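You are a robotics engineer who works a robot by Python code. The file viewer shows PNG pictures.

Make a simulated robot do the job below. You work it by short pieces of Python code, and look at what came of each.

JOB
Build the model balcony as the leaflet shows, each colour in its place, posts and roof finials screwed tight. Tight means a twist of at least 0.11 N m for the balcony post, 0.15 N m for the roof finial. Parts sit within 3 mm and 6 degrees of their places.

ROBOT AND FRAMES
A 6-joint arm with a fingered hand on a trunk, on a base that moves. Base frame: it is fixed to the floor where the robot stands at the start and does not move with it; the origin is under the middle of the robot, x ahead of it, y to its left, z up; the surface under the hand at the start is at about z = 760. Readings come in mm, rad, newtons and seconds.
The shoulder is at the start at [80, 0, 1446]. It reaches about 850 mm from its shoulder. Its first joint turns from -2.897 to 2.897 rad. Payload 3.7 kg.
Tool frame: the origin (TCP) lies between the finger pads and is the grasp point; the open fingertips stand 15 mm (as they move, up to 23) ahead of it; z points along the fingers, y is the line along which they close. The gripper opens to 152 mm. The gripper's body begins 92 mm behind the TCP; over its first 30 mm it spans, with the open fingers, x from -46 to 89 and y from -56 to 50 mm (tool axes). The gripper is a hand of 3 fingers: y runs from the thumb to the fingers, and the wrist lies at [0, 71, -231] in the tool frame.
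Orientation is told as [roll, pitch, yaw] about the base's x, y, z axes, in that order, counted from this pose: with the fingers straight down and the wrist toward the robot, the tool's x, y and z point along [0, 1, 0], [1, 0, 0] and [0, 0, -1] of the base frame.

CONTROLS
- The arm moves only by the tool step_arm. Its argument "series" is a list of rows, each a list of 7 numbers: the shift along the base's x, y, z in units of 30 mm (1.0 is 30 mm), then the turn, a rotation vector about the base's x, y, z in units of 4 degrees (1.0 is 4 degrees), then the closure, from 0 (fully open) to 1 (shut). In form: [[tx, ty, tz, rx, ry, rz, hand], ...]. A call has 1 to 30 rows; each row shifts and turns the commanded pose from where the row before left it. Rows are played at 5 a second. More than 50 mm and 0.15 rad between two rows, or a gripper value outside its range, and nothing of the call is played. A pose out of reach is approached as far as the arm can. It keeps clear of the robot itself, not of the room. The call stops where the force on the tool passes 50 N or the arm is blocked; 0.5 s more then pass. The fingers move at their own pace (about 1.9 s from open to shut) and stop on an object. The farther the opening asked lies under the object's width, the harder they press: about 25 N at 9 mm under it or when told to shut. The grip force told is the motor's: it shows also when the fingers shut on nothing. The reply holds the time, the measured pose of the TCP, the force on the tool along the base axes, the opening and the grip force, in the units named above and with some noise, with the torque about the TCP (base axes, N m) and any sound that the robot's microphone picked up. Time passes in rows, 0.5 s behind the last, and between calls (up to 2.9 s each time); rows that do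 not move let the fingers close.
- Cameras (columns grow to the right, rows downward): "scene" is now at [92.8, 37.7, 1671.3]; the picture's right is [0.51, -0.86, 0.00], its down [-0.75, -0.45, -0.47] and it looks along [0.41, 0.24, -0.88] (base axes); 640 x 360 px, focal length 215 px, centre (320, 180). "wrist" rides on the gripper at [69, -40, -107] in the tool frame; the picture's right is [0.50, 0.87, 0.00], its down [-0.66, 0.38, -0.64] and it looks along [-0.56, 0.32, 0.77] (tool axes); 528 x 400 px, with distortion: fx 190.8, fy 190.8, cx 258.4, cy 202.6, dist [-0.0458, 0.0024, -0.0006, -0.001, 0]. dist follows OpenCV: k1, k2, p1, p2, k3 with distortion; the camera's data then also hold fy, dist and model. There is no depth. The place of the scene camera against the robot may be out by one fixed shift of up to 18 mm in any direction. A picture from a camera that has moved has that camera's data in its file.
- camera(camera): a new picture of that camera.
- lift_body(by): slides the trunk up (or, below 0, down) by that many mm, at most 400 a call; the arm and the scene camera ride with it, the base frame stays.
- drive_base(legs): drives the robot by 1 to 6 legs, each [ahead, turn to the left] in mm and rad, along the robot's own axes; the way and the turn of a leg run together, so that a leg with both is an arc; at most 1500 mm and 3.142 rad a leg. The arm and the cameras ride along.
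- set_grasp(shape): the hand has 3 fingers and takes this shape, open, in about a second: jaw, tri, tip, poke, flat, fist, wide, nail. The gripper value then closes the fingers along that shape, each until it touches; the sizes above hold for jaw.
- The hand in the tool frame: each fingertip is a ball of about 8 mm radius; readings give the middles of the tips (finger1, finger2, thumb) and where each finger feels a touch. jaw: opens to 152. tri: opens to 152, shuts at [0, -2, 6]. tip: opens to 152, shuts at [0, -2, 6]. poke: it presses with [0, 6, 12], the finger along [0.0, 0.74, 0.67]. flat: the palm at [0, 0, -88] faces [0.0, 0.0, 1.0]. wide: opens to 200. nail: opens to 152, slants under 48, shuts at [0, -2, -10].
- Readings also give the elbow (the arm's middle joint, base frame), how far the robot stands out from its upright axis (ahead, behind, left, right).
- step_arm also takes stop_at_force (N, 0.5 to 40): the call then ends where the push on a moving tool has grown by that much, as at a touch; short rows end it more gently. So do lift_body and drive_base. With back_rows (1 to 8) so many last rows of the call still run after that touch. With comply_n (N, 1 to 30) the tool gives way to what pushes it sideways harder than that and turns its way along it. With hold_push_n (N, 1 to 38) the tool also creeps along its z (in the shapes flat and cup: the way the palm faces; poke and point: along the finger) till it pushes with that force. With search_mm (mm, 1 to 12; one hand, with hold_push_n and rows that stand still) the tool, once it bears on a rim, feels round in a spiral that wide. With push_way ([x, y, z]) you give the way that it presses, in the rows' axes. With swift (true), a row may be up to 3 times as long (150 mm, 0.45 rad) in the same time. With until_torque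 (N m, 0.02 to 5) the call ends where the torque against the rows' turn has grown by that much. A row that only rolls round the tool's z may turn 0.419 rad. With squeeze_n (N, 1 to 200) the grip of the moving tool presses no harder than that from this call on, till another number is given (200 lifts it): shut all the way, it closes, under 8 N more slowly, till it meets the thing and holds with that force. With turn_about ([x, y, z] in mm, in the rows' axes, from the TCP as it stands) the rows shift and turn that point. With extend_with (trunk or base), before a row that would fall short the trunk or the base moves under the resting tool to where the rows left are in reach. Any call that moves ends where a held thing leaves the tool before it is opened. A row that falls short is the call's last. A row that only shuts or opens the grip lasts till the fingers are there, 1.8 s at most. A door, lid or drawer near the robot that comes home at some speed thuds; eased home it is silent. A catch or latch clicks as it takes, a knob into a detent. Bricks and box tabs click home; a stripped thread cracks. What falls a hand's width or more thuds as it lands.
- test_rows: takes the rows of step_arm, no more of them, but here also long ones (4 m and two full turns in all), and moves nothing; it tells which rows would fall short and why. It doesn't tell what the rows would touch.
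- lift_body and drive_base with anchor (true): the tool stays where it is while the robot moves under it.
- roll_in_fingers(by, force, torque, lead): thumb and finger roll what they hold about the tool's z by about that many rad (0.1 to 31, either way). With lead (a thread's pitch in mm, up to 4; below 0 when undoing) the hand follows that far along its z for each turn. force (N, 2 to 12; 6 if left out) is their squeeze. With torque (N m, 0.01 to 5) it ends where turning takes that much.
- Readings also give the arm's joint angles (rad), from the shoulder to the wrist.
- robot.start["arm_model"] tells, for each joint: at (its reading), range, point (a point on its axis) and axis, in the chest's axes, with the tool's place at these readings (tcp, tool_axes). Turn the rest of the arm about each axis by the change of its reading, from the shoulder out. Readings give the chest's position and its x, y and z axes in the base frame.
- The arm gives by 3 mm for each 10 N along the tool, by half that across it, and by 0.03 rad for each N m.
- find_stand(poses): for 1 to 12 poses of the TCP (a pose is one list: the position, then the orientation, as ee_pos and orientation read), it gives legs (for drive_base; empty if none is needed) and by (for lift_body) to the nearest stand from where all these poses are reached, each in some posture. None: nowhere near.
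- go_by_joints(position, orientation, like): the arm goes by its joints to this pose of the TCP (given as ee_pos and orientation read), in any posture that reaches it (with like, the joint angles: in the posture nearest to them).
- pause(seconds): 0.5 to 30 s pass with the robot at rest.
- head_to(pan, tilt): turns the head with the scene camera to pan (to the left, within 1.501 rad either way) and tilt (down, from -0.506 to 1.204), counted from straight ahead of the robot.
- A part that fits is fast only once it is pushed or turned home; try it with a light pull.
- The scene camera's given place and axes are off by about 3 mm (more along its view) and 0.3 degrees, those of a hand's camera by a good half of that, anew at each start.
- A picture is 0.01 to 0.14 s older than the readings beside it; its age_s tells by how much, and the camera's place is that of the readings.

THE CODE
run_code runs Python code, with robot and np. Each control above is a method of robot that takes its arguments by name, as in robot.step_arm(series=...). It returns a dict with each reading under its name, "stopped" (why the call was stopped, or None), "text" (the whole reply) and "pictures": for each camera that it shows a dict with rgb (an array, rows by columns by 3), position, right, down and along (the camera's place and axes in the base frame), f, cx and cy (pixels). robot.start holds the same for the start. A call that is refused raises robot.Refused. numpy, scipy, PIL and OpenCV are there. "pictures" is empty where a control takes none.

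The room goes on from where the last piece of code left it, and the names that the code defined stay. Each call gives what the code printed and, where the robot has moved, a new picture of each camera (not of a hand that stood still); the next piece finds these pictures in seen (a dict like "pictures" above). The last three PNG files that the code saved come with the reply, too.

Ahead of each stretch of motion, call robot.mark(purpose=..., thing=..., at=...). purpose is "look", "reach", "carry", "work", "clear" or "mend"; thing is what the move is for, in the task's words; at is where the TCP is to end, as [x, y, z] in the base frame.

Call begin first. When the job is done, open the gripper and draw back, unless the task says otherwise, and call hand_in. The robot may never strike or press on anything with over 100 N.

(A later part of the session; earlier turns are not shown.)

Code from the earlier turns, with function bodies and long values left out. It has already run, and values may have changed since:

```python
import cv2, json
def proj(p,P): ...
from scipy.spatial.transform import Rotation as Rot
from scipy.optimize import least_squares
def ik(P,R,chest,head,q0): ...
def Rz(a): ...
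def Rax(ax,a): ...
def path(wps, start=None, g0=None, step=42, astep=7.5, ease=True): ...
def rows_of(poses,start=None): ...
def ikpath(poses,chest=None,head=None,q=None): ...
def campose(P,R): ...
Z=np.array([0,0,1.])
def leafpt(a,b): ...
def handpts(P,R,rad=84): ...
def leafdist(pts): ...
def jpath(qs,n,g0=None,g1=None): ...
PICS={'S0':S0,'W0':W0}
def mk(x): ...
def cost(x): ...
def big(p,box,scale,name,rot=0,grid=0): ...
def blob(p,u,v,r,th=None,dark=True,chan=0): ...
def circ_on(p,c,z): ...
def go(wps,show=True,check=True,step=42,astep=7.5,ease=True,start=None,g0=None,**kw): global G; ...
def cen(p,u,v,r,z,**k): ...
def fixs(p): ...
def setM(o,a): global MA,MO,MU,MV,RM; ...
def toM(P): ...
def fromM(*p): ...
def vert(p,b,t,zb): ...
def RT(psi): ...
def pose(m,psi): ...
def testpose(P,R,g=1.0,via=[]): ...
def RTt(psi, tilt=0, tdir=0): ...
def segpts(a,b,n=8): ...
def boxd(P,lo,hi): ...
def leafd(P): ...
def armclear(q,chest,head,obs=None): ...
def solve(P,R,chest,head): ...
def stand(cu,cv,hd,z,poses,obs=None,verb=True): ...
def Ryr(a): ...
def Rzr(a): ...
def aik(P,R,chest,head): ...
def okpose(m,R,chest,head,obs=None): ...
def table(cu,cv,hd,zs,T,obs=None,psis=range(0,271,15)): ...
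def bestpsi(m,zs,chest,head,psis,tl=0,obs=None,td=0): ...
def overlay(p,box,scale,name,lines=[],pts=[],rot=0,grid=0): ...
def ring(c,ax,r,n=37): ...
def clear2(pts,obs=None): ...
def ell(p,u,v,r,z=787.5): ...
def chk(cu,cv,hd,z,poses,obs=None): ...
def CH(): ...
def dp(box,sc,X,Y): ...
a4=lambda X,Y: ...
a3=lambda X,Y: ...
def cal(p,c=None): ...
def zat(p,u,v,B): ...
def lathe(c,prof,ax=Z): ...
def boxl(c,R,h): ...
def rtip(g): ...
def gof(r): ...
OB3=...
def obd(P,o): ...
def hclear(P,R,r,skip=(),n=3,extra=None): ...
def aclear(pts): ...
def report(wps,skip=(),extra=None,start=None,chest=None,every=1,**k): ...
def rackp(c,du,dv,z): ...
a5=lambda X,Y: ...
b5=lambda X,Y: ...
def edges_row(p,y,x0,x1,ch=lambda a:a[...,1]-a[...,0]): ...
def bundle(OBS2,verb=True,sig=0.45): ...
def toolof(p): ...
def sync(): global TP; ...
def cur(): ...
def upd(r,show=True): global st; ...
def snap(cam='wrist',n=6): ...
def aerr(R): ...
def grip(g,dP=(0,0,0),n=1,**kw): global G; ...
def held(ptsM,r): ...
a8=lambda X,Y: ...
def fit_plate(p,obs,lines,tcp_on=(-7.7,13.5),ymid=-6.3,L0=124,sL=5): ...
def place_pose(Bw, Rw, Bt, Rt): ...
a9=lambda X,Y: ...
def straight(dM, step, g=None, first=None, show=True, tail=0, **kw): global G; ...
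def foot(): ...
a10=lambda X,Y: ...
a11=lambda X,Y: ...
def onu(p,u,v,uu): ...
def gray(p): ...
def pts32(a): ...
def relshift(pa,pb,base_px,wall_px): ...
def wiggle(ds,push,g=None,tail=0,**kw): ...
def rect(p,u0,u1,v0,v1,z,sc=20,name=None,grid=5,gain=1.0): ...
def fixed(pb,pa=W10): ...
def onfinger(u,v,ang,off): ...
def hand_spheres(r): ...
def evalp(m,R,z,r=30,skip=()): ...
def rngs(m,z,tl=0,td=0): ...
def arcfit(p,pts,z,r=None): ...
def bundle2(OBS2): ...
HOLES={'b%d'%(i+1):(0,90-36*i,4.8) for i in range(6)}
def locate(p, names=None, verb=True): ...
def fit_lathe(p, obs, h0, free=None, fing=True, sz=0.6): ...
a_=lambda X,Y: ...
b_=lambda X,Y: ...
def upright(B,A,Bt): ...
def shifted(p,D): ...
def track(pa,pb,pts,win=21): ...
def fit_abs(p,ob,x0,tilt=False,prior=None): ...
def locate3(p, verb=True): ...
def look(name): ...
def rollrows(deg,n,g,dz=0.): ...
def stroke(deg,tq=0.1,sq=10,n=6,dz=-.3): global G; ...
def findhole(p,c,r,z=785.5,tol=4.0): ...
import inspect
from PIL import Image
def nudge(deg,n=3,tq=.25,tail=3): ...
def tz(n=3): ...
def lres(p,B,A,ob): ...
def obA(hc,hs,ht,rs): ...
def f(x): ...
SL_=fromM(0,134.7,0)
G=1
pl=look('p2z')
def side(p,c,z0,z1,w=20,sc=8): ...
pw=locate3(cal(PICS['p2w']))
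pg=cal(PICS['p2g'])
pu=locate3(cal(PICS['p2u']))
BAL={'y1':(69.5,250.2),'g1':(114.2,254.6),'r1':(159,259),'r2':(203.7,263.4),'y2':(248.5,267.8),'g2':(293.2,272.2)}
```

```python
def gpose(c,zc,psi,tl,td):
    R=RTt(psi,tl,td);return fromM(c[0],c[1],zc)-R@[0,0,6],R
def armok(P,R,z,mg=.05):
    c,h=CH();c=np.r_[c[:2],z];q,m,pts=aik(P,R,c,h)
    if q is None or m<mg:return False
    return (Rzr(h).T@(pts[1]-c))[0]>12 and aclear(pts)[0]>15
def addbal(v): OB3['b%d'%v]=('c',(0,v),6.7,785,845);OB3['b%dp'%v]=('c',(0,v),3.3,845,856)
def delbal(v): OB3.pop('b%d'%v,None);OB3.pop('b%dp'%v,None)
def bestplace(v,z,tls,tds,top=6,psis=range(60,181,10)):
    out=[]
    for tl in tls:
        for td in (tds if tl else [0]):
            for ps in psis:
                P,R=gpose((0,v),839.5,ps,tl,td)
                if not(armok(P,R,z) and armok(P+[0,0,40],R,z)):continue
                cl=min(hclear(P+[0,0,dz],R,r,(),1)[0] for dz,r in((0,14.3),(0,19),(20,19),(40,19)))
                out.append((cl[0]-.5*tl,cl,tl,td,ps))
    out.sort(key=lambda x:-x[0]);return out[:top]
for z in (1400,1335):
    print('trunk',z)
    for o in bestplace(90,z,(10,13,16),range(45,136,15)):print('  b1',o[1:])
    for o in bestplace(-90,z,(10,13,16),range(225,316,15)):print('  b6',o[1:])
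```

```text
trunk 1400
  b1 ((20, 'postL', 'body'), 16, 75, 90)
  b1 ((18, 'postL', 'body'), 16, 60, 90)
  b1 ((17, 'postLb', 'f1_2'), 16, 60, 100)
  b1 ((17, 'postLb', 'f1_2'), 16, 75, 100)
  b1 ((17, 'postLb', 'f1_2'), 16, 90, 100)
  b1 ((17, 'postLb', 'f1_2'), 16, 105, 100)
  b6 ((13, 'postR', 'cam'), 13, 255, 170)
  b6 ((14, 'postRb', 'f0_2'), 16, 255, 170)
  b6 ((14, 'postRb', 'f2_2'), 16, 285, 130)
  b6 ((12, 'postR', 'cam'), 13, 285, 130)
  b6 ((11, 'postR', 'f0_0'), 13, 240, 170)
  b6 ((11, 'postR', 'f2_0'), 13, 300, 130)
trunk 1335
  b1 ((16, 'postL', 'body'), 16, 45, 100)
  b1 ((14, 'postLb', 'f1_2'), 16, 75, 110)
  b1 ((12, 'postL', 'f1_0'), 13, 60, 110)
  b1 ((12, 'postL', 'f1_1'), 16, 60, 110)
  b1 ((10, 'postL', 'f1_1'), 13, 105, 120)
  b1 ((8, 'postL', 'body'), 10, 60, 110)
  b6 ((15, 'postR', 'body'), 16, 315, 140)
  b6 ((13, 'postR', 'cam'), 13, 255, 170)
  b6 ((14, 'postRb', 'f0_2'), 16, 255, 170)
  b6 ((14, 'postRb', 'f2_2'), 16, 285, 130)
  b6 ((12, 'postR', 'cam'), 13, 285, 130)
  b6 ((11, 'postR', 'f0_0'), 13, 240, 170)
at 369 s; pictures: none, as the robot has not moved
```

```python
def bestpick(k,z,tl,rel,top=5,skip=(),psis=range(70,196,5),ro=21):
    out=[]
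    for ps in psis:
        P,R=gpose(BAL[k],830.5,ps,tl,ps-rel)
        if not(armok(P,R,z) and armok(P+[0,0,45],R,z)):continue
        cl=min(hclear(P+[0,0,dz],R,r,(k,k+'p',*skip),1)[0] for dz,r in((0,ro),(20,ro),(40,ro)))
        out.append((cl,ps))
    return out
print('r1 for b1',bestpick('r1',1335,15,50))
print('r2 for b1',bestpick('r2',1335,15,50))
print('r1 for b6',bestpick('r1',1335,15,-170,skip=('r2','r2p')))
print('r2 for b6',bestpick('r2',1335,15,-170,skip=('r1','r1p')))
for v,tl,td,ps in((90,15,55,105),(90,15,50,100),(90,14,60,110),(-90,15,305,135),(-90,14,295,135),(-90,14,300,130)):
    P,R=gpose((0,v),839.5,ps,tl,td);print(v,tl,td,ps,armok(P,R,1335),armok(P+[0,0,40],R,1335),[hclear(P+[0,0,dz],R,r,(),2) for dz,r in((0,14.3),(0,20),(40,20))])
```

```text
r1 for b1 [((0, 'g1p', 'f0_1'), 100), ((-3, 'g1p', 'f0_1'), 105), ((-6, 'g1p', 'f0_1'), 110), ((-9, 'g1p', 'f0_1'), 115), ((-9, 'g1p', 'f0_1'), 120), ((-18, 'wall', 'cam'), 125), ((-26, 'wall', 'cam'), 130), ((-25, 'wall', 'cam'), 135), ((-15, 'wall', 'cam'), 140), ((-6, 'wall', 'cam'), 145), ((4, 'wall', 'cam'), 150), ((9, 'g1', 'f0_2'), 155), ((6, 'r2', 'f2_2'), 160), ((3, 'r2', 'f2_2'), 165), ((0, 'r2', 'f2_2'), 170), ((-3, 'r2', 'f2_2'), 175), ((-6, 'r2p', 'f2_1'), 180), ((-9, 'r2p', 'f2_1'), 185), ((-11, 'r2p', 'f2_1'), 190)]
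r2 for b1 [((7, 'r1', 'f0_2'), 90), ((4, 'r1', 'f0_2'), 95), ((0, 'r1p', 'f0_1'), 100), ((-3, 'r1p', 'f0_1'), 105), ((-6, 'r1p', 'f0_1'), 110), ((-9, 'r1p', 'f0_1'), 115), ((-9, 'r1p', 'f0_1'), 120), ((-7, 'r1p', 'f0_1'), 125), ((-5, 'r1p', 'f0_1'), 130), ((-1, 'r1', 'f0_2'), 135), ((1, 'r1', 'f0_2'), 140), ((4, 'r1', 'f0_2'), 145), ((7, 'r1', 'f0_2'), 150), ((9, 'r1', 'f0_2'), 155), ((6, 'y2', 'f2_2'), 160), ((3, 'y2', 'f2_2'), 165), ((0, 'y2', 'f2_2'), 170), ((-3, 'y2', 'f2_2'), 175), ((-6, 'y2p', 'f2_1'), 180), ((-9, 'y2p', 'f2_1'), 185), ((-11, 'y2p', 'f2_1'), 190)]
r1 for b6 [((2, 'g1', 'f0_2'), 110), ((0, 'g1', 'f0_2'), 115), ((-4, 'g1p', 'f0_1'), 120), ((-7, 'g1p', 'f0_1'), 125), ((-9, 'g1p', 'f0_1'), 130), ((-9, 'g1p', 'f0_1'), 135), ((-7, 'g1p', 'f0_1'), 140), ((-4, 'g1p', 'f0_1'), 145), ((-1, 'g1p', 'f0_1'), 150), ((3, 'g1', 'f0_2'), 155), ((6, 'g1', 'f0_2'), 160), ((9, 'g1', 'f0_2'), 165), ((12, 'g1', 'f0_2'), 170), ((15, 'g1', 'f0_2'), 175), ((18, 'g1', 'f0_2'), 180), ((21, 'g1', 'f0_2'), 185), ((20, 'g1', 'f1_2'), 190), ((16, 'g1', 'f1_2'), 195)]
r2 for b6 [((21, 'y2', 'f1_2'), 120), ((23, 'y2', 'f1_2'), 125), ((22, 'y2', 'f2_2'), 130), ((20, 'y2', 'f2_2'), 135), ((18, 'y2', 'f2_2'), 140), ((16, 'y2', 'f2_2'), 145), ((14, 'y2', 'f2_2'), 150), ((11, 'y2p', 'f2_2'), 155), ((9, 'y2p', 'f2_2'), 160), ((7, 'y2p', 'f2_2'), 165), ((6, 'y2p', 'f2_2'), 170), ((5, 'y2p', 'f2_2'), 175), ((4, 'y2p', 'f2_2'), 180), ((4, 'y2p', 'f2_2'), 185), ((4, 'y2p', 'f2_2'), 190), ((5, 'y2p', 'f2_2'), 195)]
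90 15 55 105 True True [[(15, 'postL', 'f1_0'), (16, 'postLb', 'f1_2')], [(15, 'postL', 'f1_0'), (15, 'postLb', 'f1_2')], [(15, 'postL', 'f1_0'), (38, 'postLb', 'f1_2')]]
90 15 50 100 True False [[(16, 'postL', 'body'), (18, 'postLb', 'f1_2')], [(16, 'postL', 'body'), (17, 'postLb', 'f1_2')], [(18, 'postL', 'f1_0'), (37, 'postLb', 'f0_2')]]
90 14 60 110 True True [[(12, 'postL', 'f1_1'), (15, 'postLb', 'f1_2')], [(12, 'postL', 'f1_0'), (13, 'postLb', 'f1_2')], [(12, 'postL', 'f1_0'), (37, 'postLb', 'f1_2')]]
-90 15 305 135 True True [[(15, 'postR', 'f2_0'), (16, 'postRb', 'f2_2')], [(15, 'postR', 'f2_0'), (15, 'postRb', 'f2_2')], [(15, 'postR', 'f2_0'), (38, 'postRb', 'f2_2')]]
-90 14 295 135 True True [[(12, 'postR', 'cam'), (16, 'postRb', 'f2_2')], [(12, 'postR', 'cam'), (15, 'postRb', 'f2_2')], [(16, 'postR', 'f2_2'), (37, 'postRb', 'f2_2')]]
-90 14 300 130 True True [[(12, 'postR', 'f2_1'), (15, 'postRb', 'f2_2')], [(12, 'postR', 'f2_0'), (13, 'postRb', 'f2_2')], [(12, 'postR', 'f2_0'), (37, 'postRb', 'f2_2')]]
at 369 s; pictures: none, as the robot has not moved
```

```python
c,h=CH();DZ=round(c[2]-1335)
Pg,Rg=gpose(BAL['r2'],830.5,154,15,104)
g30=gof(31);g21=gof(21)
wps=[(fromM(25,176,905),RT(122),g30),(fromM(95,240,950),RTt(138,7,100),gof(27)),(Pg+[0,0,DZ],Rg,g21)]
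print(DZ);report(wps,g0=g30)
for dz in (100,80,60,40,20,0):print(dz,hclear(Pg+[0,0,dz],Rg,21,('r2','r2p'),3))
```

```text
136
[  7.9 152.6 897.8] lim 0.31 e99 (145, 'postL') [(10, 'postL', 'f2_2'), (41, 'postLb', 'f2_2')]
[ 29.9 182.  907.6] lim 0.30 e126 (157, 'postL') [(30, 'postL', 'f0_2'), (44, 'wall', 'f2_1')]
[ 54.3 208.6 924.7] lim 0.34 e149 (169, 'postL') [(16, 'wall', 'f2_1'), (35, 'wsL', 'f2_1')]
[ 80.9 231.1 943.2] lim 0.38 e173 (178, 'postL') [(21, 'wall', 'f2_1'), (45, 'wsL', 'f2_1')]
[109.9 247.  955. ] lim 0.45 e196 (182, 'postL') [(44, 'wall', 'f2_1'), (63, 'wsL', 'cam')]
[145.  257.1 964.1] lim 0.54 e223 (184, 'postL') [(65, 'wsL', 'cam'), (68, 'wall', 'f0_1')]
[185.  261.7 970.6] lim 0.65 e255 (184, 'postL') [(68, 'wall', 'f0_1'), (86, 'wsL', 'cam')]
[204.1 261.9 972.3] lim 0.72 e270 (187, 'postL') [(69, 'wall', 'f0_1'), (89, 'wsL', 'f0_1')]
100 [(54, 'wall', 'f0_1'), (76, 'y2p', 'f2_2'), (77, 'r1p', 'f0_2')]
80 [(52, 'wall', 'f0_0'), (57, 'y2p', 'f2_2'), (58, 'r1p', 'f0_2')]
60 [(39, 'y2p', 'f2_2'), (40, 'r1p', 'f0_2'), (47, 'y2', 'f2_2')]
40 [(24, 'r1p', 'f0_2'), (24, 'y2p', 'f2_2'), (30, 'y2', 'f2_2')]
20 [(15, 'r1p', 'f0_2'), (15, 'y2p', 'f2_2'), (16, 'r1', 'f0_2')]
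0 [(9, 'r1', 'f0_2'), (9, 'y2', 'f2_2'), (11, 'r1p', 'f0_2')]
at 369 s; pictures: none, as the robot has not moved
```

```python
robot.mark(purpose='clear',thing='balcony post',at=fromM(22,178,906).round().tolist())
r=grip(g30,n=0)
robot.mark(purpose='reach',thing='red baluster',at=Pg.round().tolist())
wps=[(fromM(22,178,906),RT(122),g30),(fromM(88,246,952),RTt(138,7,100),gof(27)),(Pg+[0,0,DZ],Rg,g21)]
r=go(wps)
PICS['r2h']=snap();p=cal(PICS['r2h'])
L=[ring(fromM(*BAL[k],z),Z,rr) for k in BAL for z,rr in((776.5,6.2),(836,6.3),(846,1.5))]
uv=proj(p,fromM(*BAL['r2'],820))[0];b=(int(uv[0])-60,int(uv[1])-40,int(uv[0])+60,int(uv[1])+40)
overlay(p,b,9,'a.png',L,[],0,10)
```

```text
t 370.8 M [ -1.7 133.4 894.3] F [-0.3  0.2  0.2] T [0.02, 0.0, -0.03] w 46.2 gf 0.0 stop: None
    mean force: [-1.28, -0.03, 0.48] | fingertips: [[27.4, 16.0, 5.8], [-27.3, 15.9, 6.3], [0.2, -30.9, 5.5]]
t 373.4 M [205.  261.9 971.6] F [-0.5  0.2  0.2] T [0.0, 0.0, -0.01] w 26.6 gf 0.0 stop: None
    fingertips: [[18.2, 10.1, 6.0], [-18.7, 10.7, 6.2], [-0.4, -21.7, 5.8]]
at 373 s; pictures: scene, wrist, a.png
```

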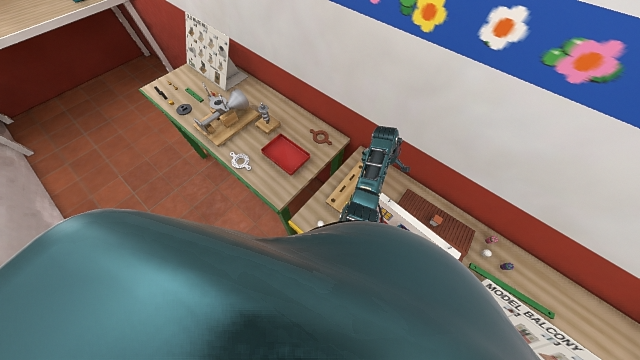

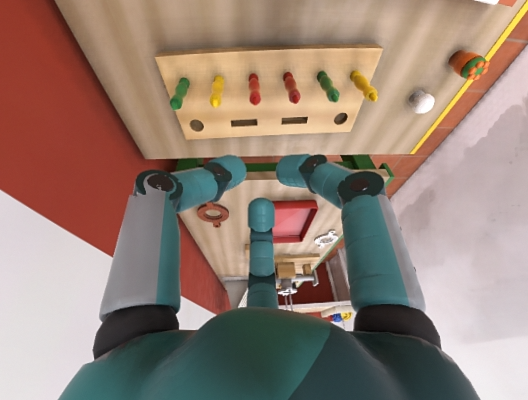

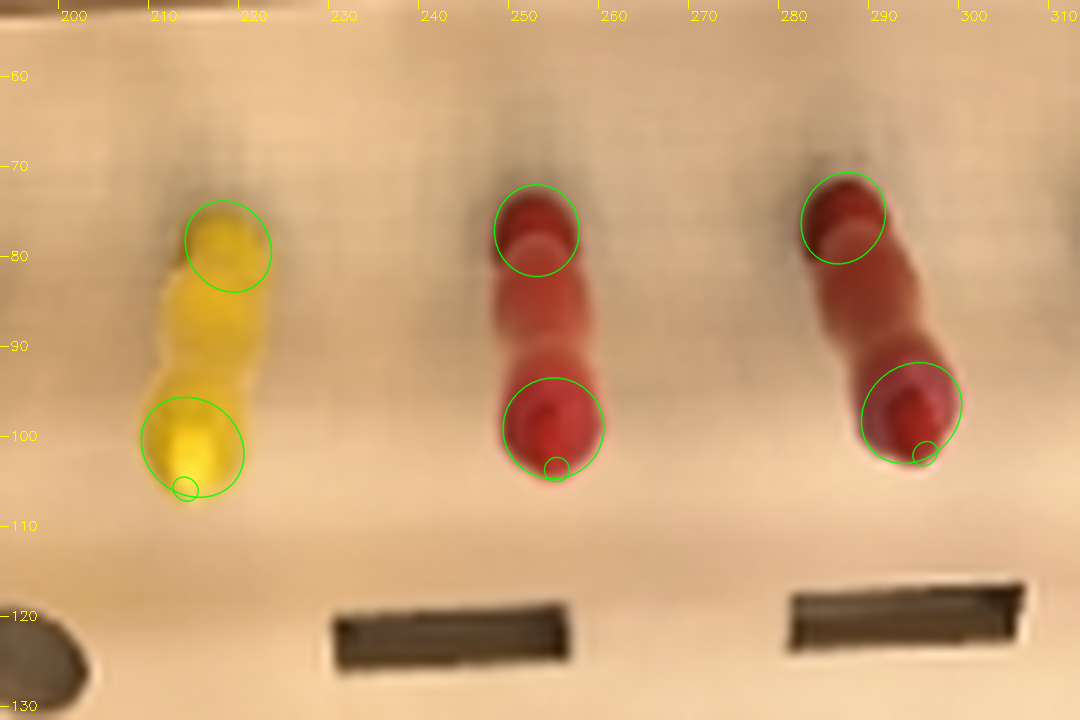

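```python
r=upd(robot.lift_body(by=-135.5))
PICS['r2g']=snap();p=cal(PICS['r2g'])
BPROF=[(-10,4.3),(0,4.3),(0,6.2),(9.5,6.2),(12.5,4.5),(18,5.9),(26,6.7),(34,6.2),(44.5,4.4),(48.5,6.3),(59.5,6.3),(59.5,3.2),(66,3.2),(70,1.5)]
L=[ring(fromM(*BAL['r2'],776.5+h),Z,rr) for h,rr in((0,6.2),(59.5,6.3),(70,1.5))]
overlay(p,(215,105,305,205),9,'a.png',L,[],0,10)
```

```text
t 375.6 M [204.2 263.2 837.2] F [0.6 0.4 0.1] T [-0.01, -0.03, -0.01] w 26.6 gf 0.1 stop: None
    fingertips: [[18.2, 10.1, 6.0], [-18.7, 10.7, 6.2], [-0.4, -21.7, 5.8]]
at 376 s; pictures: scene, wrist, a.png
```

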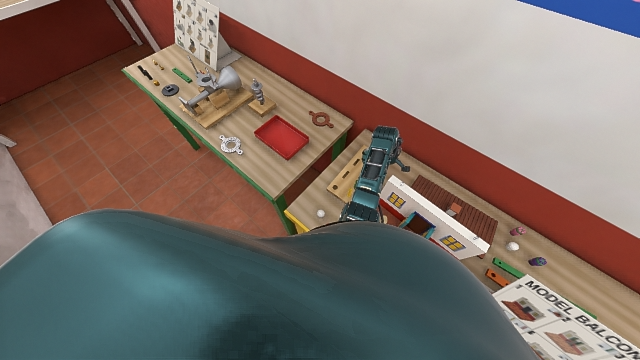

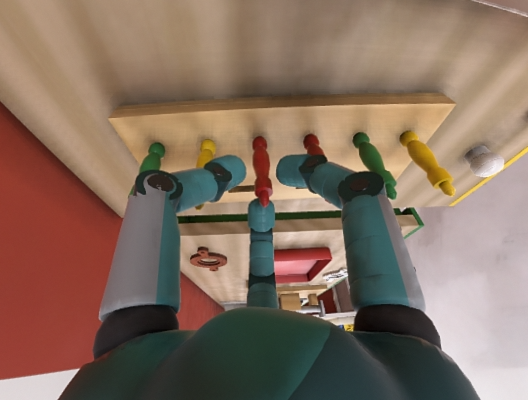

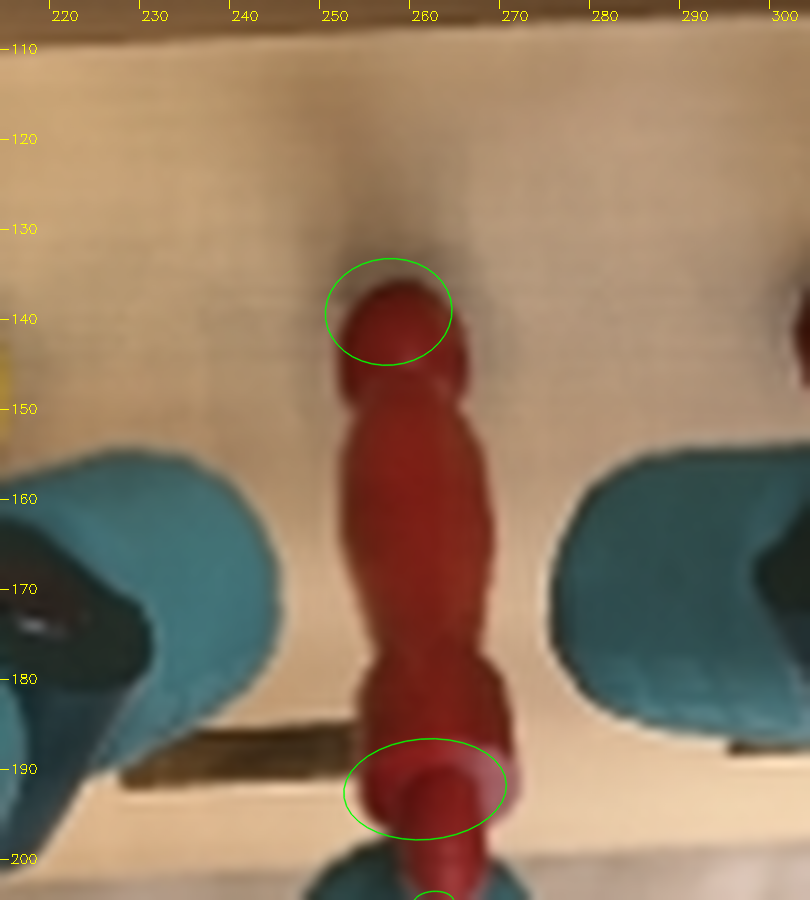

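```python
from scipy.spatial import cKDTree
from scipy.ndimage import map_coordinates,gaussian_filter
def lathe_pts(prof,nth=48,dh=.7):
    H=[];
    for (h0,r0),(h1,r1) in zip(prof[:-1],prof[1:]):
        n=max(2,int(np.hypot(h1-h0,r1-r0)/dh));H+=[(h0+(h1-h0)*t,r0+(r1-r0)*t) for t in np.linspace(0,1,n,endpoint=False)]
    H.append(prof[-1]);H=np.array(H);th=np.linspace(0,2*np.pi,nth,endpoint=False)
    return np.stack([np.outer(H[:,1],np.cos(th)),np.outer(H[:,1],np.sin(th)),np.repeat(H[:,:1],nth,1)],-1)
def lpose(x):
    Rr=Rot.from_rotvec([-x[4],x[3],0]).as_matrix();return fromM(x[:3]),RM@Rr
def isteal(c): return (c[...,2]>1.25*c[...,0])&(c[...,2]>.8*c[...,1])
def silfit(p,prof,x0,prior,hmin=-99,hmax=999,name=None,srch=(3,2,1.3,1.),verb=True,sc=8,pad=14):
    # x = foot (model frame) and lean; prior(x) gives extra residuals
    Q=lathe_pts(prof);img=np.log(p['rgb'].astype(float)+12);raw=p['rgb'].astype(float);x=np.array(x0,float)
    for w in srch:
        B,Rr=lpose(x);uv=proj(p,B+Q.reshape(-1,3)@Rr.T);o=uv.min(0)-3;U=((uv-o)*8).reshape(Q.shape[0],-1,2)
        m=np.zeros((int(U[...,1].max())+24,int(U[...,0].max())+24),np.uint8)
        for i in range(len(U)-1):cv2.fillConvexPoly(m,cv2.convexHull(np.round(U[i:i+2].reshape(-1,2)).astype(np.int32)),255)
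        C=max(cv2.findContours(m,cv2.RETR_EXTERNAL,cv2.CHAIN_APPROX_NONE)[0],key=len)[:,0].astype(float)
        T=np.roll(C,-6,0)-np.roll(C,6,0);N=np.c_[-T[:,1],T[:,0]];N/=np.linalg.norm(N,axis=1)[:,None]
        if m[tuple(np.round(C[0]+N[0]*4).astype(int)[::-1])]:N=-N
        C,N=C[::7],N[::7];idx=cKDTree(U.reshape(-1,2)).query(C)[1];q=Q.reshape(-1,3)[idx];c=C/8+o
        s=np.arange(-w,w+.01,.1);sam=lambda I,pts:np.stack([map_coordinates(I[...,k],[pts[...,1],pts[...,0]],order=3,prefilter=True) for k in range(3)],-1)
        pts=c[:,None]+s[None,:,None]*N[:,None];g=np.linalg.norm(sam(img,pts+.5*N[:,None])-sam(img,pts-.5*N[:,None]),axis=-1)
        j=(g*np.exp(-(s/w)**2/4)).argmax(1);gm=g[np.arange(len(c)),j];tg=c+s[j][:,None]*N
        ok=(j>0)&(j<len(s)-1)&(gm>.07)&~isteal(sam(raw,tg-1.6*N))&~isteal(sam(raw,c-1.6*N))&(q[:,2]>=hmin)&(q[:,2]<=hmax)
        off=((uv[idx]-c)*N).sum(1)
        def f(x):
            B,Rr=lpose(x);return np.r_[(((proj(p,B+q[ok]@Rr.T)-tg[ok])*N[ok]).sum(1)-off[ok]*0)/.6,prior(x)]
        ol=least_squares(f,x,loss='soft_l1',f_scale=.7,x_scale=[1,1,1,.02,.02]);x=ol.x
    sd=np.sqrt(np.diag(np.linalg.inv(ol.jac.T@ol.jac)))
    if verb:print('foot',x[:3],'lean',np.degrees(x[3:]),'n',ok.sum(),'/',len(ok),'rms px %.2f'%(np.std(ol.fun[:ok.sum()])*.6),'sd',np.round(sd*[1,1,1,57,57],2).tolist())
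    if name:
        B,Rr=lpose(x);e=proj(p,B+q@Rr.T);bx=(int(e[:,0].min())-pad,int(e[:,1].min())-pad-8,int(e[:,0].max())+pad,int(e[:,1].max())+6)
        a=np.ascontiguousarray(cv2.resize(p['rgb'][bx[1]:bx[3],bx[0]:bx[2]],None,fx=sc,fy=sc,interpolation=cv2.INTER_LANCZOS4));a0=a.copy()
        for k,pt in enumerate(e):cv2.circle(a,tuple(np.round((pt-bx[:2]+.5)*sc-.5).astype(int).tolist()),1,(0,255,0) if ok[k] else (0,0,255),-1)
        Image.fromarray(np.hstack([a0,a])).save(name)
    return x
BP2=BPROF[2:]
x=silfit(p,BP2,[*BAL['r2'],776.5,0,0],lambda x:np.r_[(x[2]-776.5)/1.5,x[3:]/.015],name='a.png')
P,R=toolof(p if False else PICS['r2g']);B,Rr=lpose(x);print('head in tool',R.T@(B+Rr[:,2]*54-P),'M offset',(B+Rr[:,2]*54-P-R@[0,0,6])@RM)
```

```text
foot [201.9 268.6 772.8] lean [-0.1 -0.2] n 173 / 173 rms px 0.29 sd [0.13, 0.53, 0.72, 0.15, 0.54]
head in tool [-1.4  2.6 11.5] M offset [-2.   3.7 -4.6]
at 376 s; pictures: a.png
```

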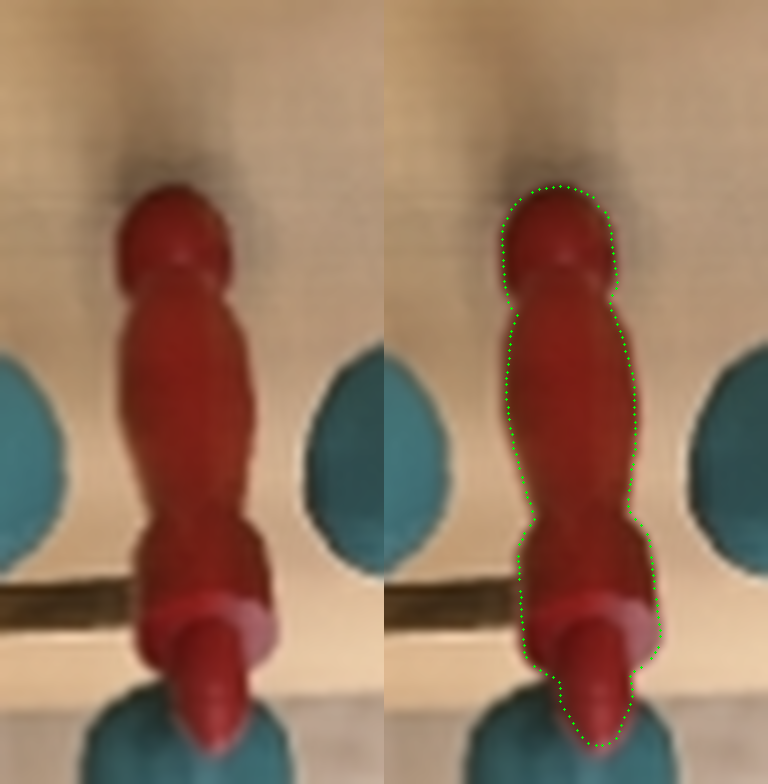

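```python
src=inspect.getsource(silfit).replace("img=np.log(p['rgb'].astype(float)+12)","img=p['rgb'].astype(float)/110")
exec(src);SILSRC=src
for nm,pp_ in (('r2g',p),('r2h',cal(PICS['r2h'])),('p2g',pg),('p2w',pw)):
    for k in ('r2','r1','g1'):
        if nm=='r2g' and k=='r1':continue
        if nm=='p2w' and k=='r2':continue
        print(nm,k,end=' ');x=silfit(pp_,BP2,[*BAL[k],776.5,0,0],lambda x:np.r_[(x[2]-776.5)/3,x[3:]/.008],name='a.png' if (nm,k)==('r2g','r2') else None)
```

```text
r2g r2 foot [202.3 266.2 775.9] lean [ 0.1 -1.2] n 175 / 175 rms px 0.29 sd [0.12, 0.52, 0.75, 0.15, 0.57]
r2g g1 foot [111.4 257.5 775.3] lean [ 0.5 -0.7] n 151 / 178 rms px 0.32 sd [0.57, 0.52, 0.81, 0.6, 0.52]
r2h r2 foot [203.6 266.3 770.9] lean [-0.  -0.2] n 82 / 82 rms px 0.18 sd [0.24, 1.16, 3.06, 0.24, 0.48]
r2h r1 foot [158.5 260.7 774.1] lean [ 0.2 -0.5] n 83 / 83 rms px 0.18 sd [0.62, 1.01, 2.85, 0.33, 0.47]
r2h g1 foot [112.3 257.  771.8] lean [ 0.3 -0.4] n 85 / 85 rms px 0.18 sd [1.07, 0.97, 2.79, 0.42, 0.42]
p2g r2 foot [202.7 264.7 774. ] lean [ 0.1 -0.3] n 114 / 124 rms px 0.37 sd [0.86, 0.13, 1.32, 0.4, 0.17]
p2g r1 foot [159.1 260.3 775.6] lean [ 0.6 -0.3] n 118 / 132 rms px 0.38 sd [1.28, 0.17, 1.44, 0.76, 0.19]
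p2g g1 foot [113.1 255.7 774.4] lean [0.  0.1] n 123 / 135 rms px 0.33 sd [1.64, 0.2, 1.23, 0.43, 0.19]
p2w r1 foot [159.7 262.6 774.2] lean [-0.1 -0.3] n 129 / 129 rms px 0.24 sd [0.68, 1.15, 1.29, 0.29, 0.47]
p2w g1 foot [114.1 257.7 774.9] lean [-0.2 -0.4] n 108 / 110 rms px 0.22 sd [0.51, 1.36, 1.58, 0.27, 0.59]
at 376 s; pictures: a.png
```

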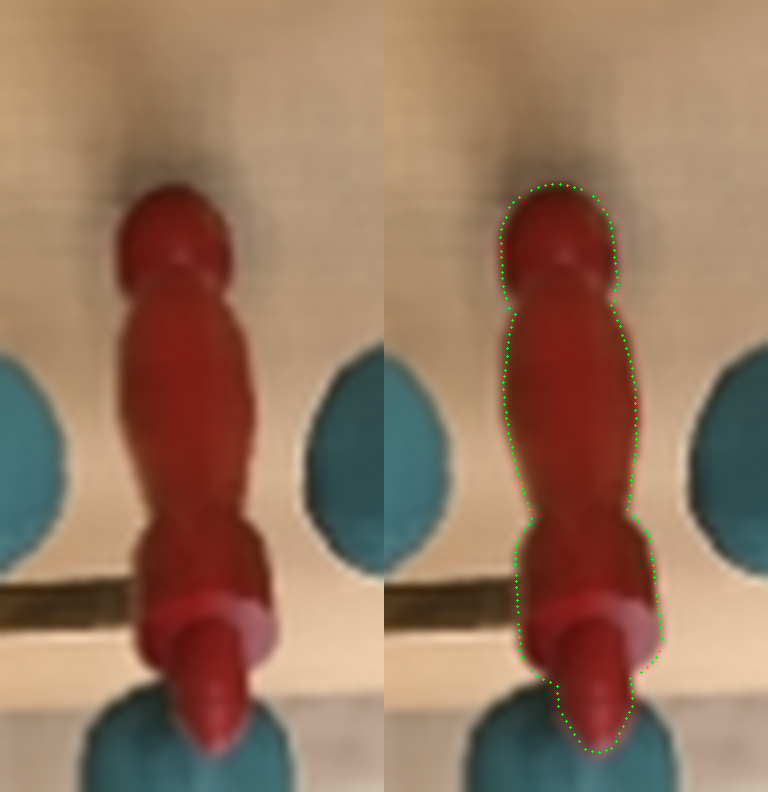

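```python
def corr(p,prof,x,w,hmin=-99,hmax=999):
    prof=np.array(prof,float);S=[]
    for i in range(len(prof)-1):
        n=max(2,int(np.linalg.norm(prof[i+1]-prof[i])/.7));S+=[i+t for t in np.linspace(0,1,n,endpoint=False)]
    S=np.array(S+[len(prof)-1.]);th=np.linspace(0,2*np.pi,64,endpoint=False);SS,TT=np.meshgrid(S,th,indexing='ij');Q=ptsof(prof,SS.ravel(),TT.ravel())
    raw=p['rgb'].astype(float);img=raw/110
    B,Rr=lpose(x);uv=proj(p,B+Q@Rr.T);o=uv.min(0)-3;U=((uv-o)*8).reshape(len(S),-1,2)
    m=np.zeros((int(U[...,1].max())+24,int(U[...,0].max())+24),np.uint8)
    for i in range(len(U)-1):cv2.fillConvexPoly(m,cv2.convexHull(np.round(U[i:i+2].reshape(-1,2)).astype(np.int32)),255)
    C=max(cv2.findContours(m,cv2.RETR_EXTERNAL,cv2.CHAIN_APPROX_NONE)[0],key=len)[:,0].astype(float)
    T=np.roll(C,-6,0)-np.roll(C,6,0);N=np.c_[-T[:,1],T[:,0]];N/=np.linalg.norm(N,axis=1)[:,None]
    if m[tuple(np.round(C[0]+N[0]*4).astype(int)[::-1])]:N=-N
    C,N=C[::7],N[::7];idx=cKDTree(U.reshape(-1,2)).query(C)[1];c=C/8+o
    x0,y0=np.maximum(np.floor(o).astype(int)-8,0);sub=raw[y0:int(uv[:,1].max())+12,x0:int(uv[:,0].max())+12]
    sam=lambda pts:np.stack([map_coordinates(sub[...,k],[pts[...,1]-y0,pts[...,0]-x0],order=3,mode='nearest') for k in range(3)],-1)
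    s=np.arange(-w,w+.01,.1);pts=c[:,None]+s[None,:,None]*N[:,None];g=np.linalg.norm(sam(pts+.5*N[:,None])-sam(pts-.5*N[:,None]),axis=-1)/110
    j=(g*np.exp(-(s/w)**2/4)).argmax(1);gm=g[np.arange(len(c)),j];tg=c+s[j][:,None]*N
    ok=(j>0)&(j<len(s)-1)&(gm>.07)&~isteal(sam(tg-1.6*N))&~isteal(sam(c-1.6*N))&(Q[idx,2]>=hmin)&(Q[idx,2]<=hmax)
    return SS.ravel()[idx][ok],TT.ravel()[idx][ok],tg[ok],N[ok],c,ok
def ptsof(prof,S,T):
    i=np.arange(len(prof));h=np.interp(S,i,prof[:,0]);r=np.interp(S,i,prof[:,1]);return np.c_[r*np.cos(T),r*np.sin(T),h]
def mkprof(a): return np.array([(0,a[0]-.6),(.8,a[0]),(a[1],a[0]),(a[2],a[3]),(18,a[4]),(23,a[5]),(28,a[6]),(34,a[7]),(39,a[8]),(a[9],a[10]),(a[11],a[12]),(a[13]-.8,a[12]),(a[13],a[12]-.6),(a[13],a[14]),(a[15],a[14]),(a[16],a[17])])
a0=np.array([6.2,9.5,12.5,4.5,5.9,6.6,6.6,6.2,5.3,44.5,4.4,48.5,6.3,59.5,3.2,66,70,1.5])
views=[(p,('r2','g1')),(cal(PICS['r2h']),('r2','r1','g1')),(pg,('r2','r1','g1')),(pw,('r1','g1')),(pu,('r1','g1')),(locate3(cal(PICS['p2s'])),('r1','g1','r2'))]
KS=['r2','r1','g1'];na=len(a0)
y=np.r_[a0,np.ravel([[*BAL[k],0,0] for k in KS]),776,np.zeros(3*len(views))]
def unp(y,vi,k):
    j=na+4*KS.index(k);d=y[na+13+3*vi:na+16+3*vi];return np.r_[y[j:j+2]+d[:2],y[na+12]+d[2],y[j+2:j+4]/57]
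for w in (3,2,1.3,1,1):
    CS=[(vi,k,corr(v,mkprof(y[:na]),unp(y,vi,k),w)) for vi,(v,ks) in enumerate(views) for k in ks]
    def f(y):
        pr=mkprof(y[:na]);r=[]
        for vi,k,(S,T,tg,N,_,_) in CS:
            B,Rr=lpose(unp(y,vi,k));r.append(((proj(views[vi][0],B+ptsof(pr,S,T)@Rr.T)-tg)*N).sum(1)/.6)
        return np.r_[np.concatenate(r),(y[:na]-a0)/1.5,y[na+13:]/.6,y[na:na+12].reshape(3,4)[:,2:].ravel()/.7]
    o=least_squares(f,y,loss='soft_l1',f_scale=.7);y=o.x
print(np.round(y[:na],2).tolist());print(y[na:na+12].reshape(3,4),y[na+12]);print(y[na+13:].reshape(-1,3));print(np.std(o.fun[:-40])*.6)
BA=y[:na].copy()
x=unp(y,0,'r2');P,R=toolof(PICS['r2g']);B,Rr=lpose(x);print('head in tool',R.T@(B+Rr[:,2]*54-P),'M offset',(B+Rr[:,2]*54-P-R@[0,0,6])@RM)
```

```text
n 5 corr [-1.48, 0.64, 0.63, -0.03, -0.0, 0.03] rms px 0.04
[6.22, 7.83, 12.37, 4.59, 6.32, 6.69, 6.81, 5.97, 5.02, 43.7, 4.4, 48.9, 6.3, 58.86, 3.32, 65.24, 68.94, 1.4]
[[203.3 265.   -0.1  -0.3]
 [158.5 260.5  -0.   -0.2]
 [113.6 256.   -0.1  -0. ]] 776.5587710721901
[[-0.8  0.1  0.4]
 [ 0.6 -0.8 -0.4]
 [ 0.8 -0.2 -0.3]
 [-0.1 -0.1  0.3]
 [-0.1  0.3  0.2]
 [-0.2  0.4 -0.2]]
0.22842700927144316
head in tool [0.6 1.2 6.6] M offset [-1.4  0.1 -0.5]
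at 376 s; pictures: none, as the robot has not moved
```

```python
BAL.update(r2=(203.3,265.),r1=(158.5,260.5),g1=(113.6,256.),y1=(68.8,251.5),y2=(248.1,269.5),g2=(292.9,274.))
for k,v in BAL.items(): OB3[k]=('c',v,6.7,760,836);OB3[k+'p']=('c',v,3.3,836,846)
BPR=mkprof(BA)
def sfit(p,prof,x0,prior,hmin=-99,hmax=999,name=None,srch=(3,2,1.3,1.),sc=8,pad=14,up=8):
    x=np.array(x0,float);prof=np.array(prof,float)
    for w in srch:
        S,T,tg,N,c,ok=corr(p,prof,x,w,hmin,hmax);q=ptsof(prof,S,T)
        def f(x):
            B,Rr=lpose(x);return np.r_[((proj(p,B+q@Rr.T)-tg)*N).sum(1)/.6,prior(x)]
        ol=least_squares(f,x,loss='soft_l1',f_scale=.7,x_scale=[1,1,1,.02,.02]);x=ol.x
    sd=np.sqrt(np.diag(np.linalg.inv(ol.jac.T@ol.jac)))
    print('foot',x[:3],'lean',np.degrees(x[3:]),'n',ok.sum(),'/',len(ok),'rms px %.2f'%(np.std(ol.fun[:ok.sum()])*.6),'sd',np.round(sd*[1,1,1,57,57],2).tolist(),'prior',np.round(ol.fun[ok.sum():],1).tolist())
    if name:
        *_,e,ok=corr(p,prof,x,1,hmin,hmax);bx=(int(e[:,0].min())-pad,int(e[:,1].min())-pad-up,int(e[:,0].max())+pad,int(e[:,1].max())+6)
        a=np.ascontiguousarray(cv2.resize(p['rgb'][bx[1]:bx[3],bx[0]:bx[2]],None,fx=sc,fy=sc,interpolation=cv2.INTER_LANCZOS4));a0=a.copy()
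        for k,pt in enumerate(e):cv2.circle(a,tuple(np.round((pt-bx[:2]+.5)*sc-.5).astype(int).tolist()),1,(0,255,0) if ok[k] else (0,0,255),-1)
        for Y in range(-(-bx[1]//10)*10,bx[3],10):cv2.putText(a0,str(Y),(0,int((Y-bx[1]+.5)*sc)+4),0,.4,(255,255,0),1)
        for X in range(-(-bx[0]//10)*10,bx[2],10):cv2.putText(a0,'|'+str(X),(int((X-bx[0]+.5)*sc)-2,12),0,.4,(255,255,0),1)
        Image.fromarray(np.hstack([a0,a])).save(name)
    return x
def closeon(dM,sq=10,ro=21):
    global G
    r=upd(robot.step_arm(series=[[*(RM@np.array(dM,float)/30).tolist(),0,0,0,gof(ro-2)],[0,0,0,0,0,0,1]],squeeze_n=sq));G=1;return r
r=closeon([-1.3,0,-.6])
PICS['r2c']=snap();p=cal(PICS['r2c'])
x=sfit(p,BPR,[*BAL['r2'],776.5,0,0],lambda x:np.r_[(x[2]-776.5)/1,x[3:]/.03],name='a.png')
```

```text
t 377.2 M [202.4 261.3 835. ] F [-0.2 -0.5  0.8] T [0.0, 0.01, 0.0] w 8.9 gf 10.0 stop: None
    fingertips: [[9.5, 5.9, 6.3], [-10.6, 5.9, 5.8], [0.3, -12.5, 6.1]] | touch: [[4.6, 2.9, 7.0], [-5.5, 3.0, 5.1], [0.4, -7.6, 6.8]]
foot [202.1 264.7 774.6] lean [ 0.4 -0.4] n 138 / 172 rms px 0.25 sd [0.13, 0.59, 0.86, 0.15, 0.68] prior [-1.9, 0.2, -0.2]
at 377 s; pictures: scene, wrist, a.png
```

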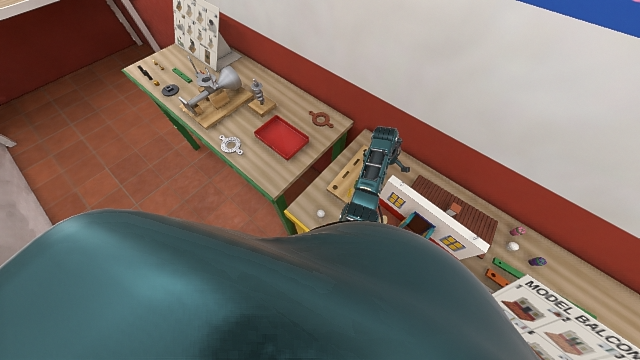

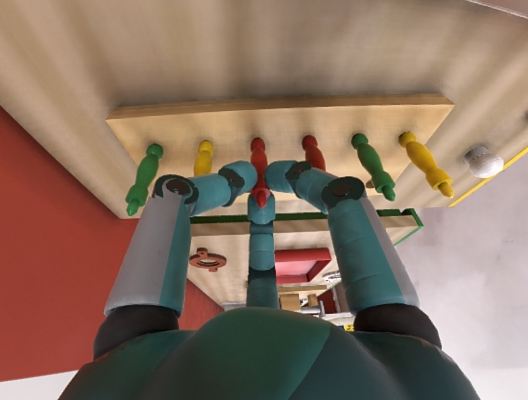

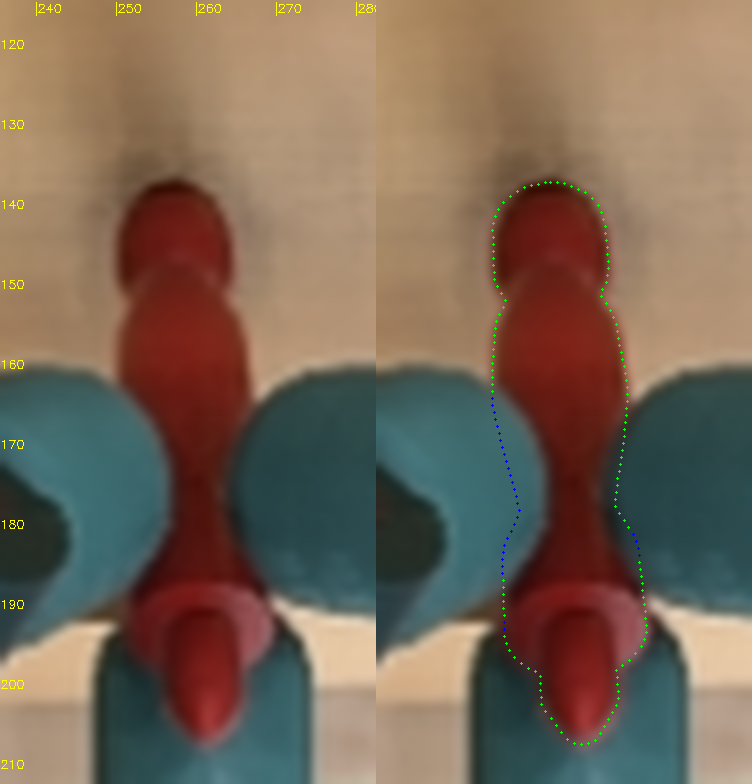

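```python
def balextra(Rg):
    a=Rg.T@Z;return np.array([[*(np.array([0,0,6])-a*d),6.7] for d in (10,25,40,54,60)])
c,h=CH();cH=c+[0,0,136];P,R=cur()
OB3.pop('r2');OB3.pop('r2p')
ex=balextra(Rg)
Pp,Rp=gpose((0,90),839.5,102,15,52)
wps=[(fromM(120,235,990),RTt(140,15,90),1),(fromM(48,140,995),RTt(118,15,68),1),(fromM(8,84,955),RTt(104,15,54),1),(Pp+[0,0,34],Rp,1)]
report(wps,extra=ex,start=(P+[0,0,136],R),chest=cH)
```

```text
[178.5 258.1 977.3] lim 0.62 e247 (184, 'postL') [(61, 'r1p', 'held'), (70, 'r1', 'held')]
[139.  246.6 986.8] lim 0.48 e211 (187, 'postL') [(69, 'wall', 'f2_1'), (71, 'r1p', 'held')]
[110.1 225.7 991.1] lim 0.38 e182 (191, 'postL') [(51, 'wall', 'f2_1'), (58, 'wsL', 'f2_1')]
[ 85.3 194.9 993.4] lim 0.31 e153 (196, 'postL') [(37, 'wsL', 'f2_1'), (38, 'wall', 'f2_2')]
[ 62.1 160.3 994.7] lim 0.25 e124 (204, 'postL') [(44, 'wsL', 'f2_1'), (49, 'postL', 'f0_2')]
[ 39.3 127.4 992.8] lim 0.23 e96 (212, 'postL') [(27, 'postL', 'held'), (70, 'wsL', 'f1_2')]
[ 15.7  91.6 971.4] lim 0.29 e60 (208, 'postL') [(27, 'postL', 'f0_2'), (63, 'postLb', 'held')]
[  5.5  85.  942.1] lim 0.35 e43 (183, 'postL') [(25, 'postL', 'f1_2'), (43, 'postLb', 'held')]
[  0.5  87.4 901.1] lim 0.47 e36 (144, 'postL') [(18, 'postL', 'f1_1'), (29, 'postLb', 'held')]
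[ -1.   88.8 879.3] lim 0.53 e35 (123, 'postL') [(16, 'postL', 'f1_1'), (21, 'base', 'held')]
at 377 s; pictures: none, as the robot has not moved
```

```python
robot.mark(purpose='carry',thing='red baluster',at=Pp.round().tolist())
r=upd(robot.lift_body(by=136))
if r['gripper_width']>6 and not r['stopped']: r=go(wps)
pl=look('b1h')
big(pl,(225,105,300,215),8,'a.png',0,10)
```

```text
t 379.4 M [202.5 261.  971.9] F [ 0.3 -0.8  0.4] T [-0.04, -0.0, 0.0] w 9.0 gf 10.4 stop: None
    fingertips: [[9.5, 5.9, 6.3], [-10.6, 5.9, 5.8], [0.3, -12.5, 6.1]] | touch: [[5.2, 4.0, 5.6], [-6.7, 2.9, 5.6], [-0.4, -6.9, 6.8]]
t 382.6 M [ -1.6  90.6 880.7] F [ 0.1 -0.1  1. ] T [0.01, 0.01, -0.01] w 9.1 gf 9.6 stop: None
    fingertips: [[9.5, 5.9, 6.3], [-10.6, 5.9, 5.8], [0.3, -12.5, 6.1]] | touch: [[4.7, 2.4, 6.3], [-6.0, 3.6, 5.2], [-0.5, -6.8, 6.4]]
n 5 corr [1.09, -0.97, 0.49, -0.0, -0.04, 0.02] rms px 0.04
tcp in map [ -0.5  89.6 881.2]
at 383 s; pictures: scene, wrist, a.png
```

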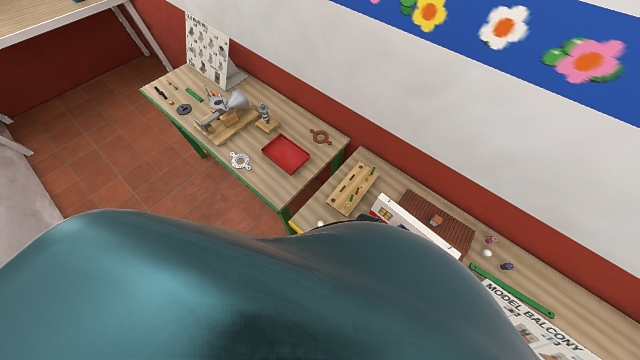

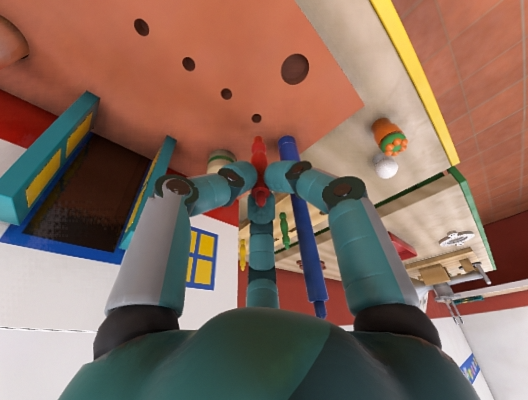

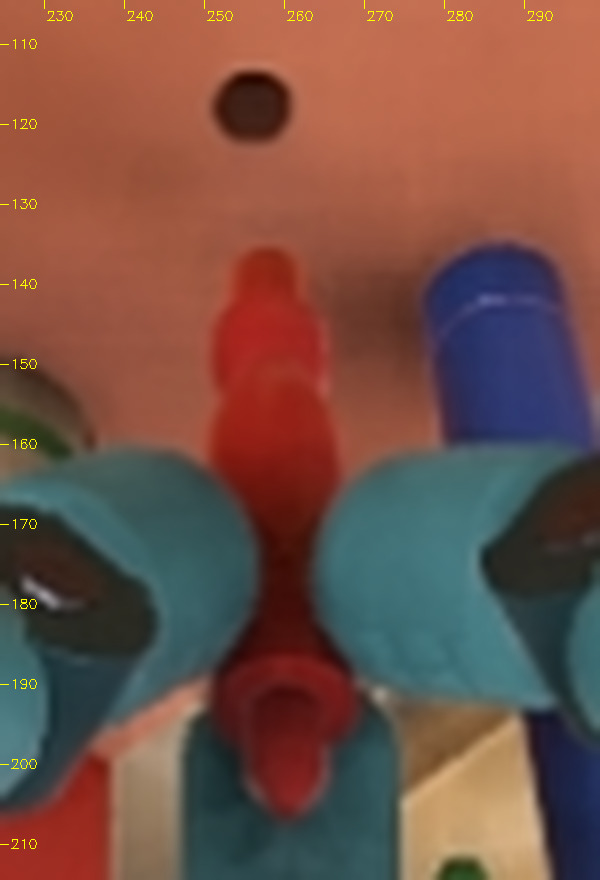

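```python
EXH=(31,57.5)
_corr=corr
def corrx(p,prof,x,w,hmin=-99,hmax=999):
    S,T,tg,N,c,ok=_corr(p,prof,x,w,hmin,hmax);h=ptsof(np.array(prof,float),S,T)[:,2];k=(h<EXH[0])|(h>EXH[1]);ok2=ok.copy();ok2[np.where(ok)[0][~k]]=False
    return S[k],T[k],tg[k],N[k],c,ok2
corr=corrx
def headprior(P,R,q0,sd=.5,hh=54):
    def pr(x):
        B,Rr=lpose(x);return (R.T@(B+Rr[:,2]*hh-P)-q0)/sd
    return pr
pc_=cal(PICS['r2c']);P,R=toolof(PICS['r2c'])
x=sfit(pc_,BPR,[*BAL['r2'],775.5,0,0],lambda x:np.r_[headprior(P,R,[0,0,6],np.array([.6,.6,1.5]))(x),x[3:]/.015])
B,Rr=lpose(x);Q0=R.T@(B+Rr[:,2]*54-P);print('head in tool',Q0)
P,R=toolof(PICS['b1h']);P=P+RM@pl['corr']
BPF=np.vstack([[(-10,3.4),(-9,3.9),(0,3.9)],BPR])
x=sfit(pl,BPF,[-2,87,820,.04,.06],headprior(P,R,Q0),hmin=.5,name='a.png',srch=(4,3,2,1.3,1))
```

```text
foot [202.1 264.2 775.4] lean [ 0.5 -0.9] n 109 / 173 rms px 0.23 sd [0.12, 0.47, 0.65, 0.15, 0.54] prior [-1.3, -0.4, -0.1, 0.5, -1.1]
head in tool [-0.8 -0.2  5.9]
foot [  4.4  94.  821.9] lean [-2.8 -3.6] n 92 / 171 rms px 0.32 sd [0.3, 0.31, 0.36, 0.36, 0.35] prior [-0.9, -0.3, -0.1]
at 383 s; pictures: a.png
```

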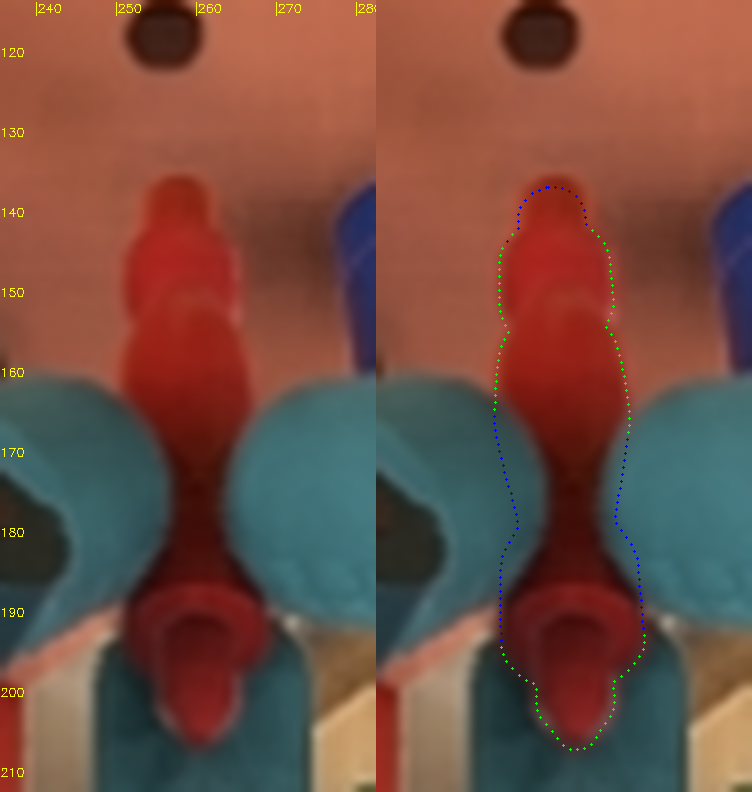

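```python
BPF=np.vstack([[(-12,3.3),(-10.8,4.0),(0,4.0)],BPR])
x=sfit(pl,BPF,x,headprior(P,R,Q0),name='a.png',srch=(2,1.3,1))
def aim(x,pl,v,zf,keep=(0,0)):
    B,Rr=lpose(x);B=B-RM@pl['corr'];A=Rr[:,2];At=RM@np.r_[np.radians(keep),1];At/=np.linalg.norm(At)
    P,R=cur();D=Rot.from_rotvec(np.cross(A,At)).as_matrix();Bt=fromM(v[0],v[1],zf)-RM@pl['corr']
    return Bt+D@(P-B),D@R
print(HOLES)
for keep in ((0,0),(0,-1.5)):
    Pt,Rt=aim(x,pl,(0,90),801.5,keep)
    print(toM(Pt),np.degrees(np.arccos(-Rt[2,2])),[hclear(Pt+RM@pl['corr']+[0,0,dz],Rt,r_,(),2) for dz,r_ in((0,12),(-16,12),(-16,20),(30,20))])
```

```text
foot [  4.3  94.  821.8] lean [-2.7 -3.5] n 109 / 172 rms px 0.30 sd [0.23, 0.24, 0.35, 0.26, 0.25] prior [-1.0, -0.2, -0.1]
{'b1': (0, 90, 4.8), 'b2': (0, 54, 4.8), 'b3': (0, 18, 4.8), 'b4': (0, -18, 4.8), 'b5': (0, -54, 4.8), 'b6': (0, -90, 4.8), 'potL': (-53, 85, 11.5), 'potM': (-53, 0, 11.5), 'potR': (-53, -85, 11.5)}
[ -3.1  90.2 860.7] 10.4242504991369 [[(11, 'postL', 'body'), (22, 'postLb', 'f1_2')], [(8, 'postL', 'body'), (16, 'postLb', 'f1_2')], [(8, 'postL', 'body'), (14, 'postLb', 'f1_2')], [(15, 'postL', 'f1_0'), (42, 'postLb', 'f1_2')]]
[ -3.1  88.6 860.6] 11.624368729229124 [[(14, 'postL', 'body'), (23, 'postLb', 'f1_2')], [(12, 'postL', 'body'), (18, 'postLb', 'f1_2')], [(12, 'postL', 'body'), (16, 'postLb', 'f1_2')], [(17, 'postL', 'f1_1'), (42, 'postLb', 'f1_2')]]
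at 383 s; pictures: a.png
```

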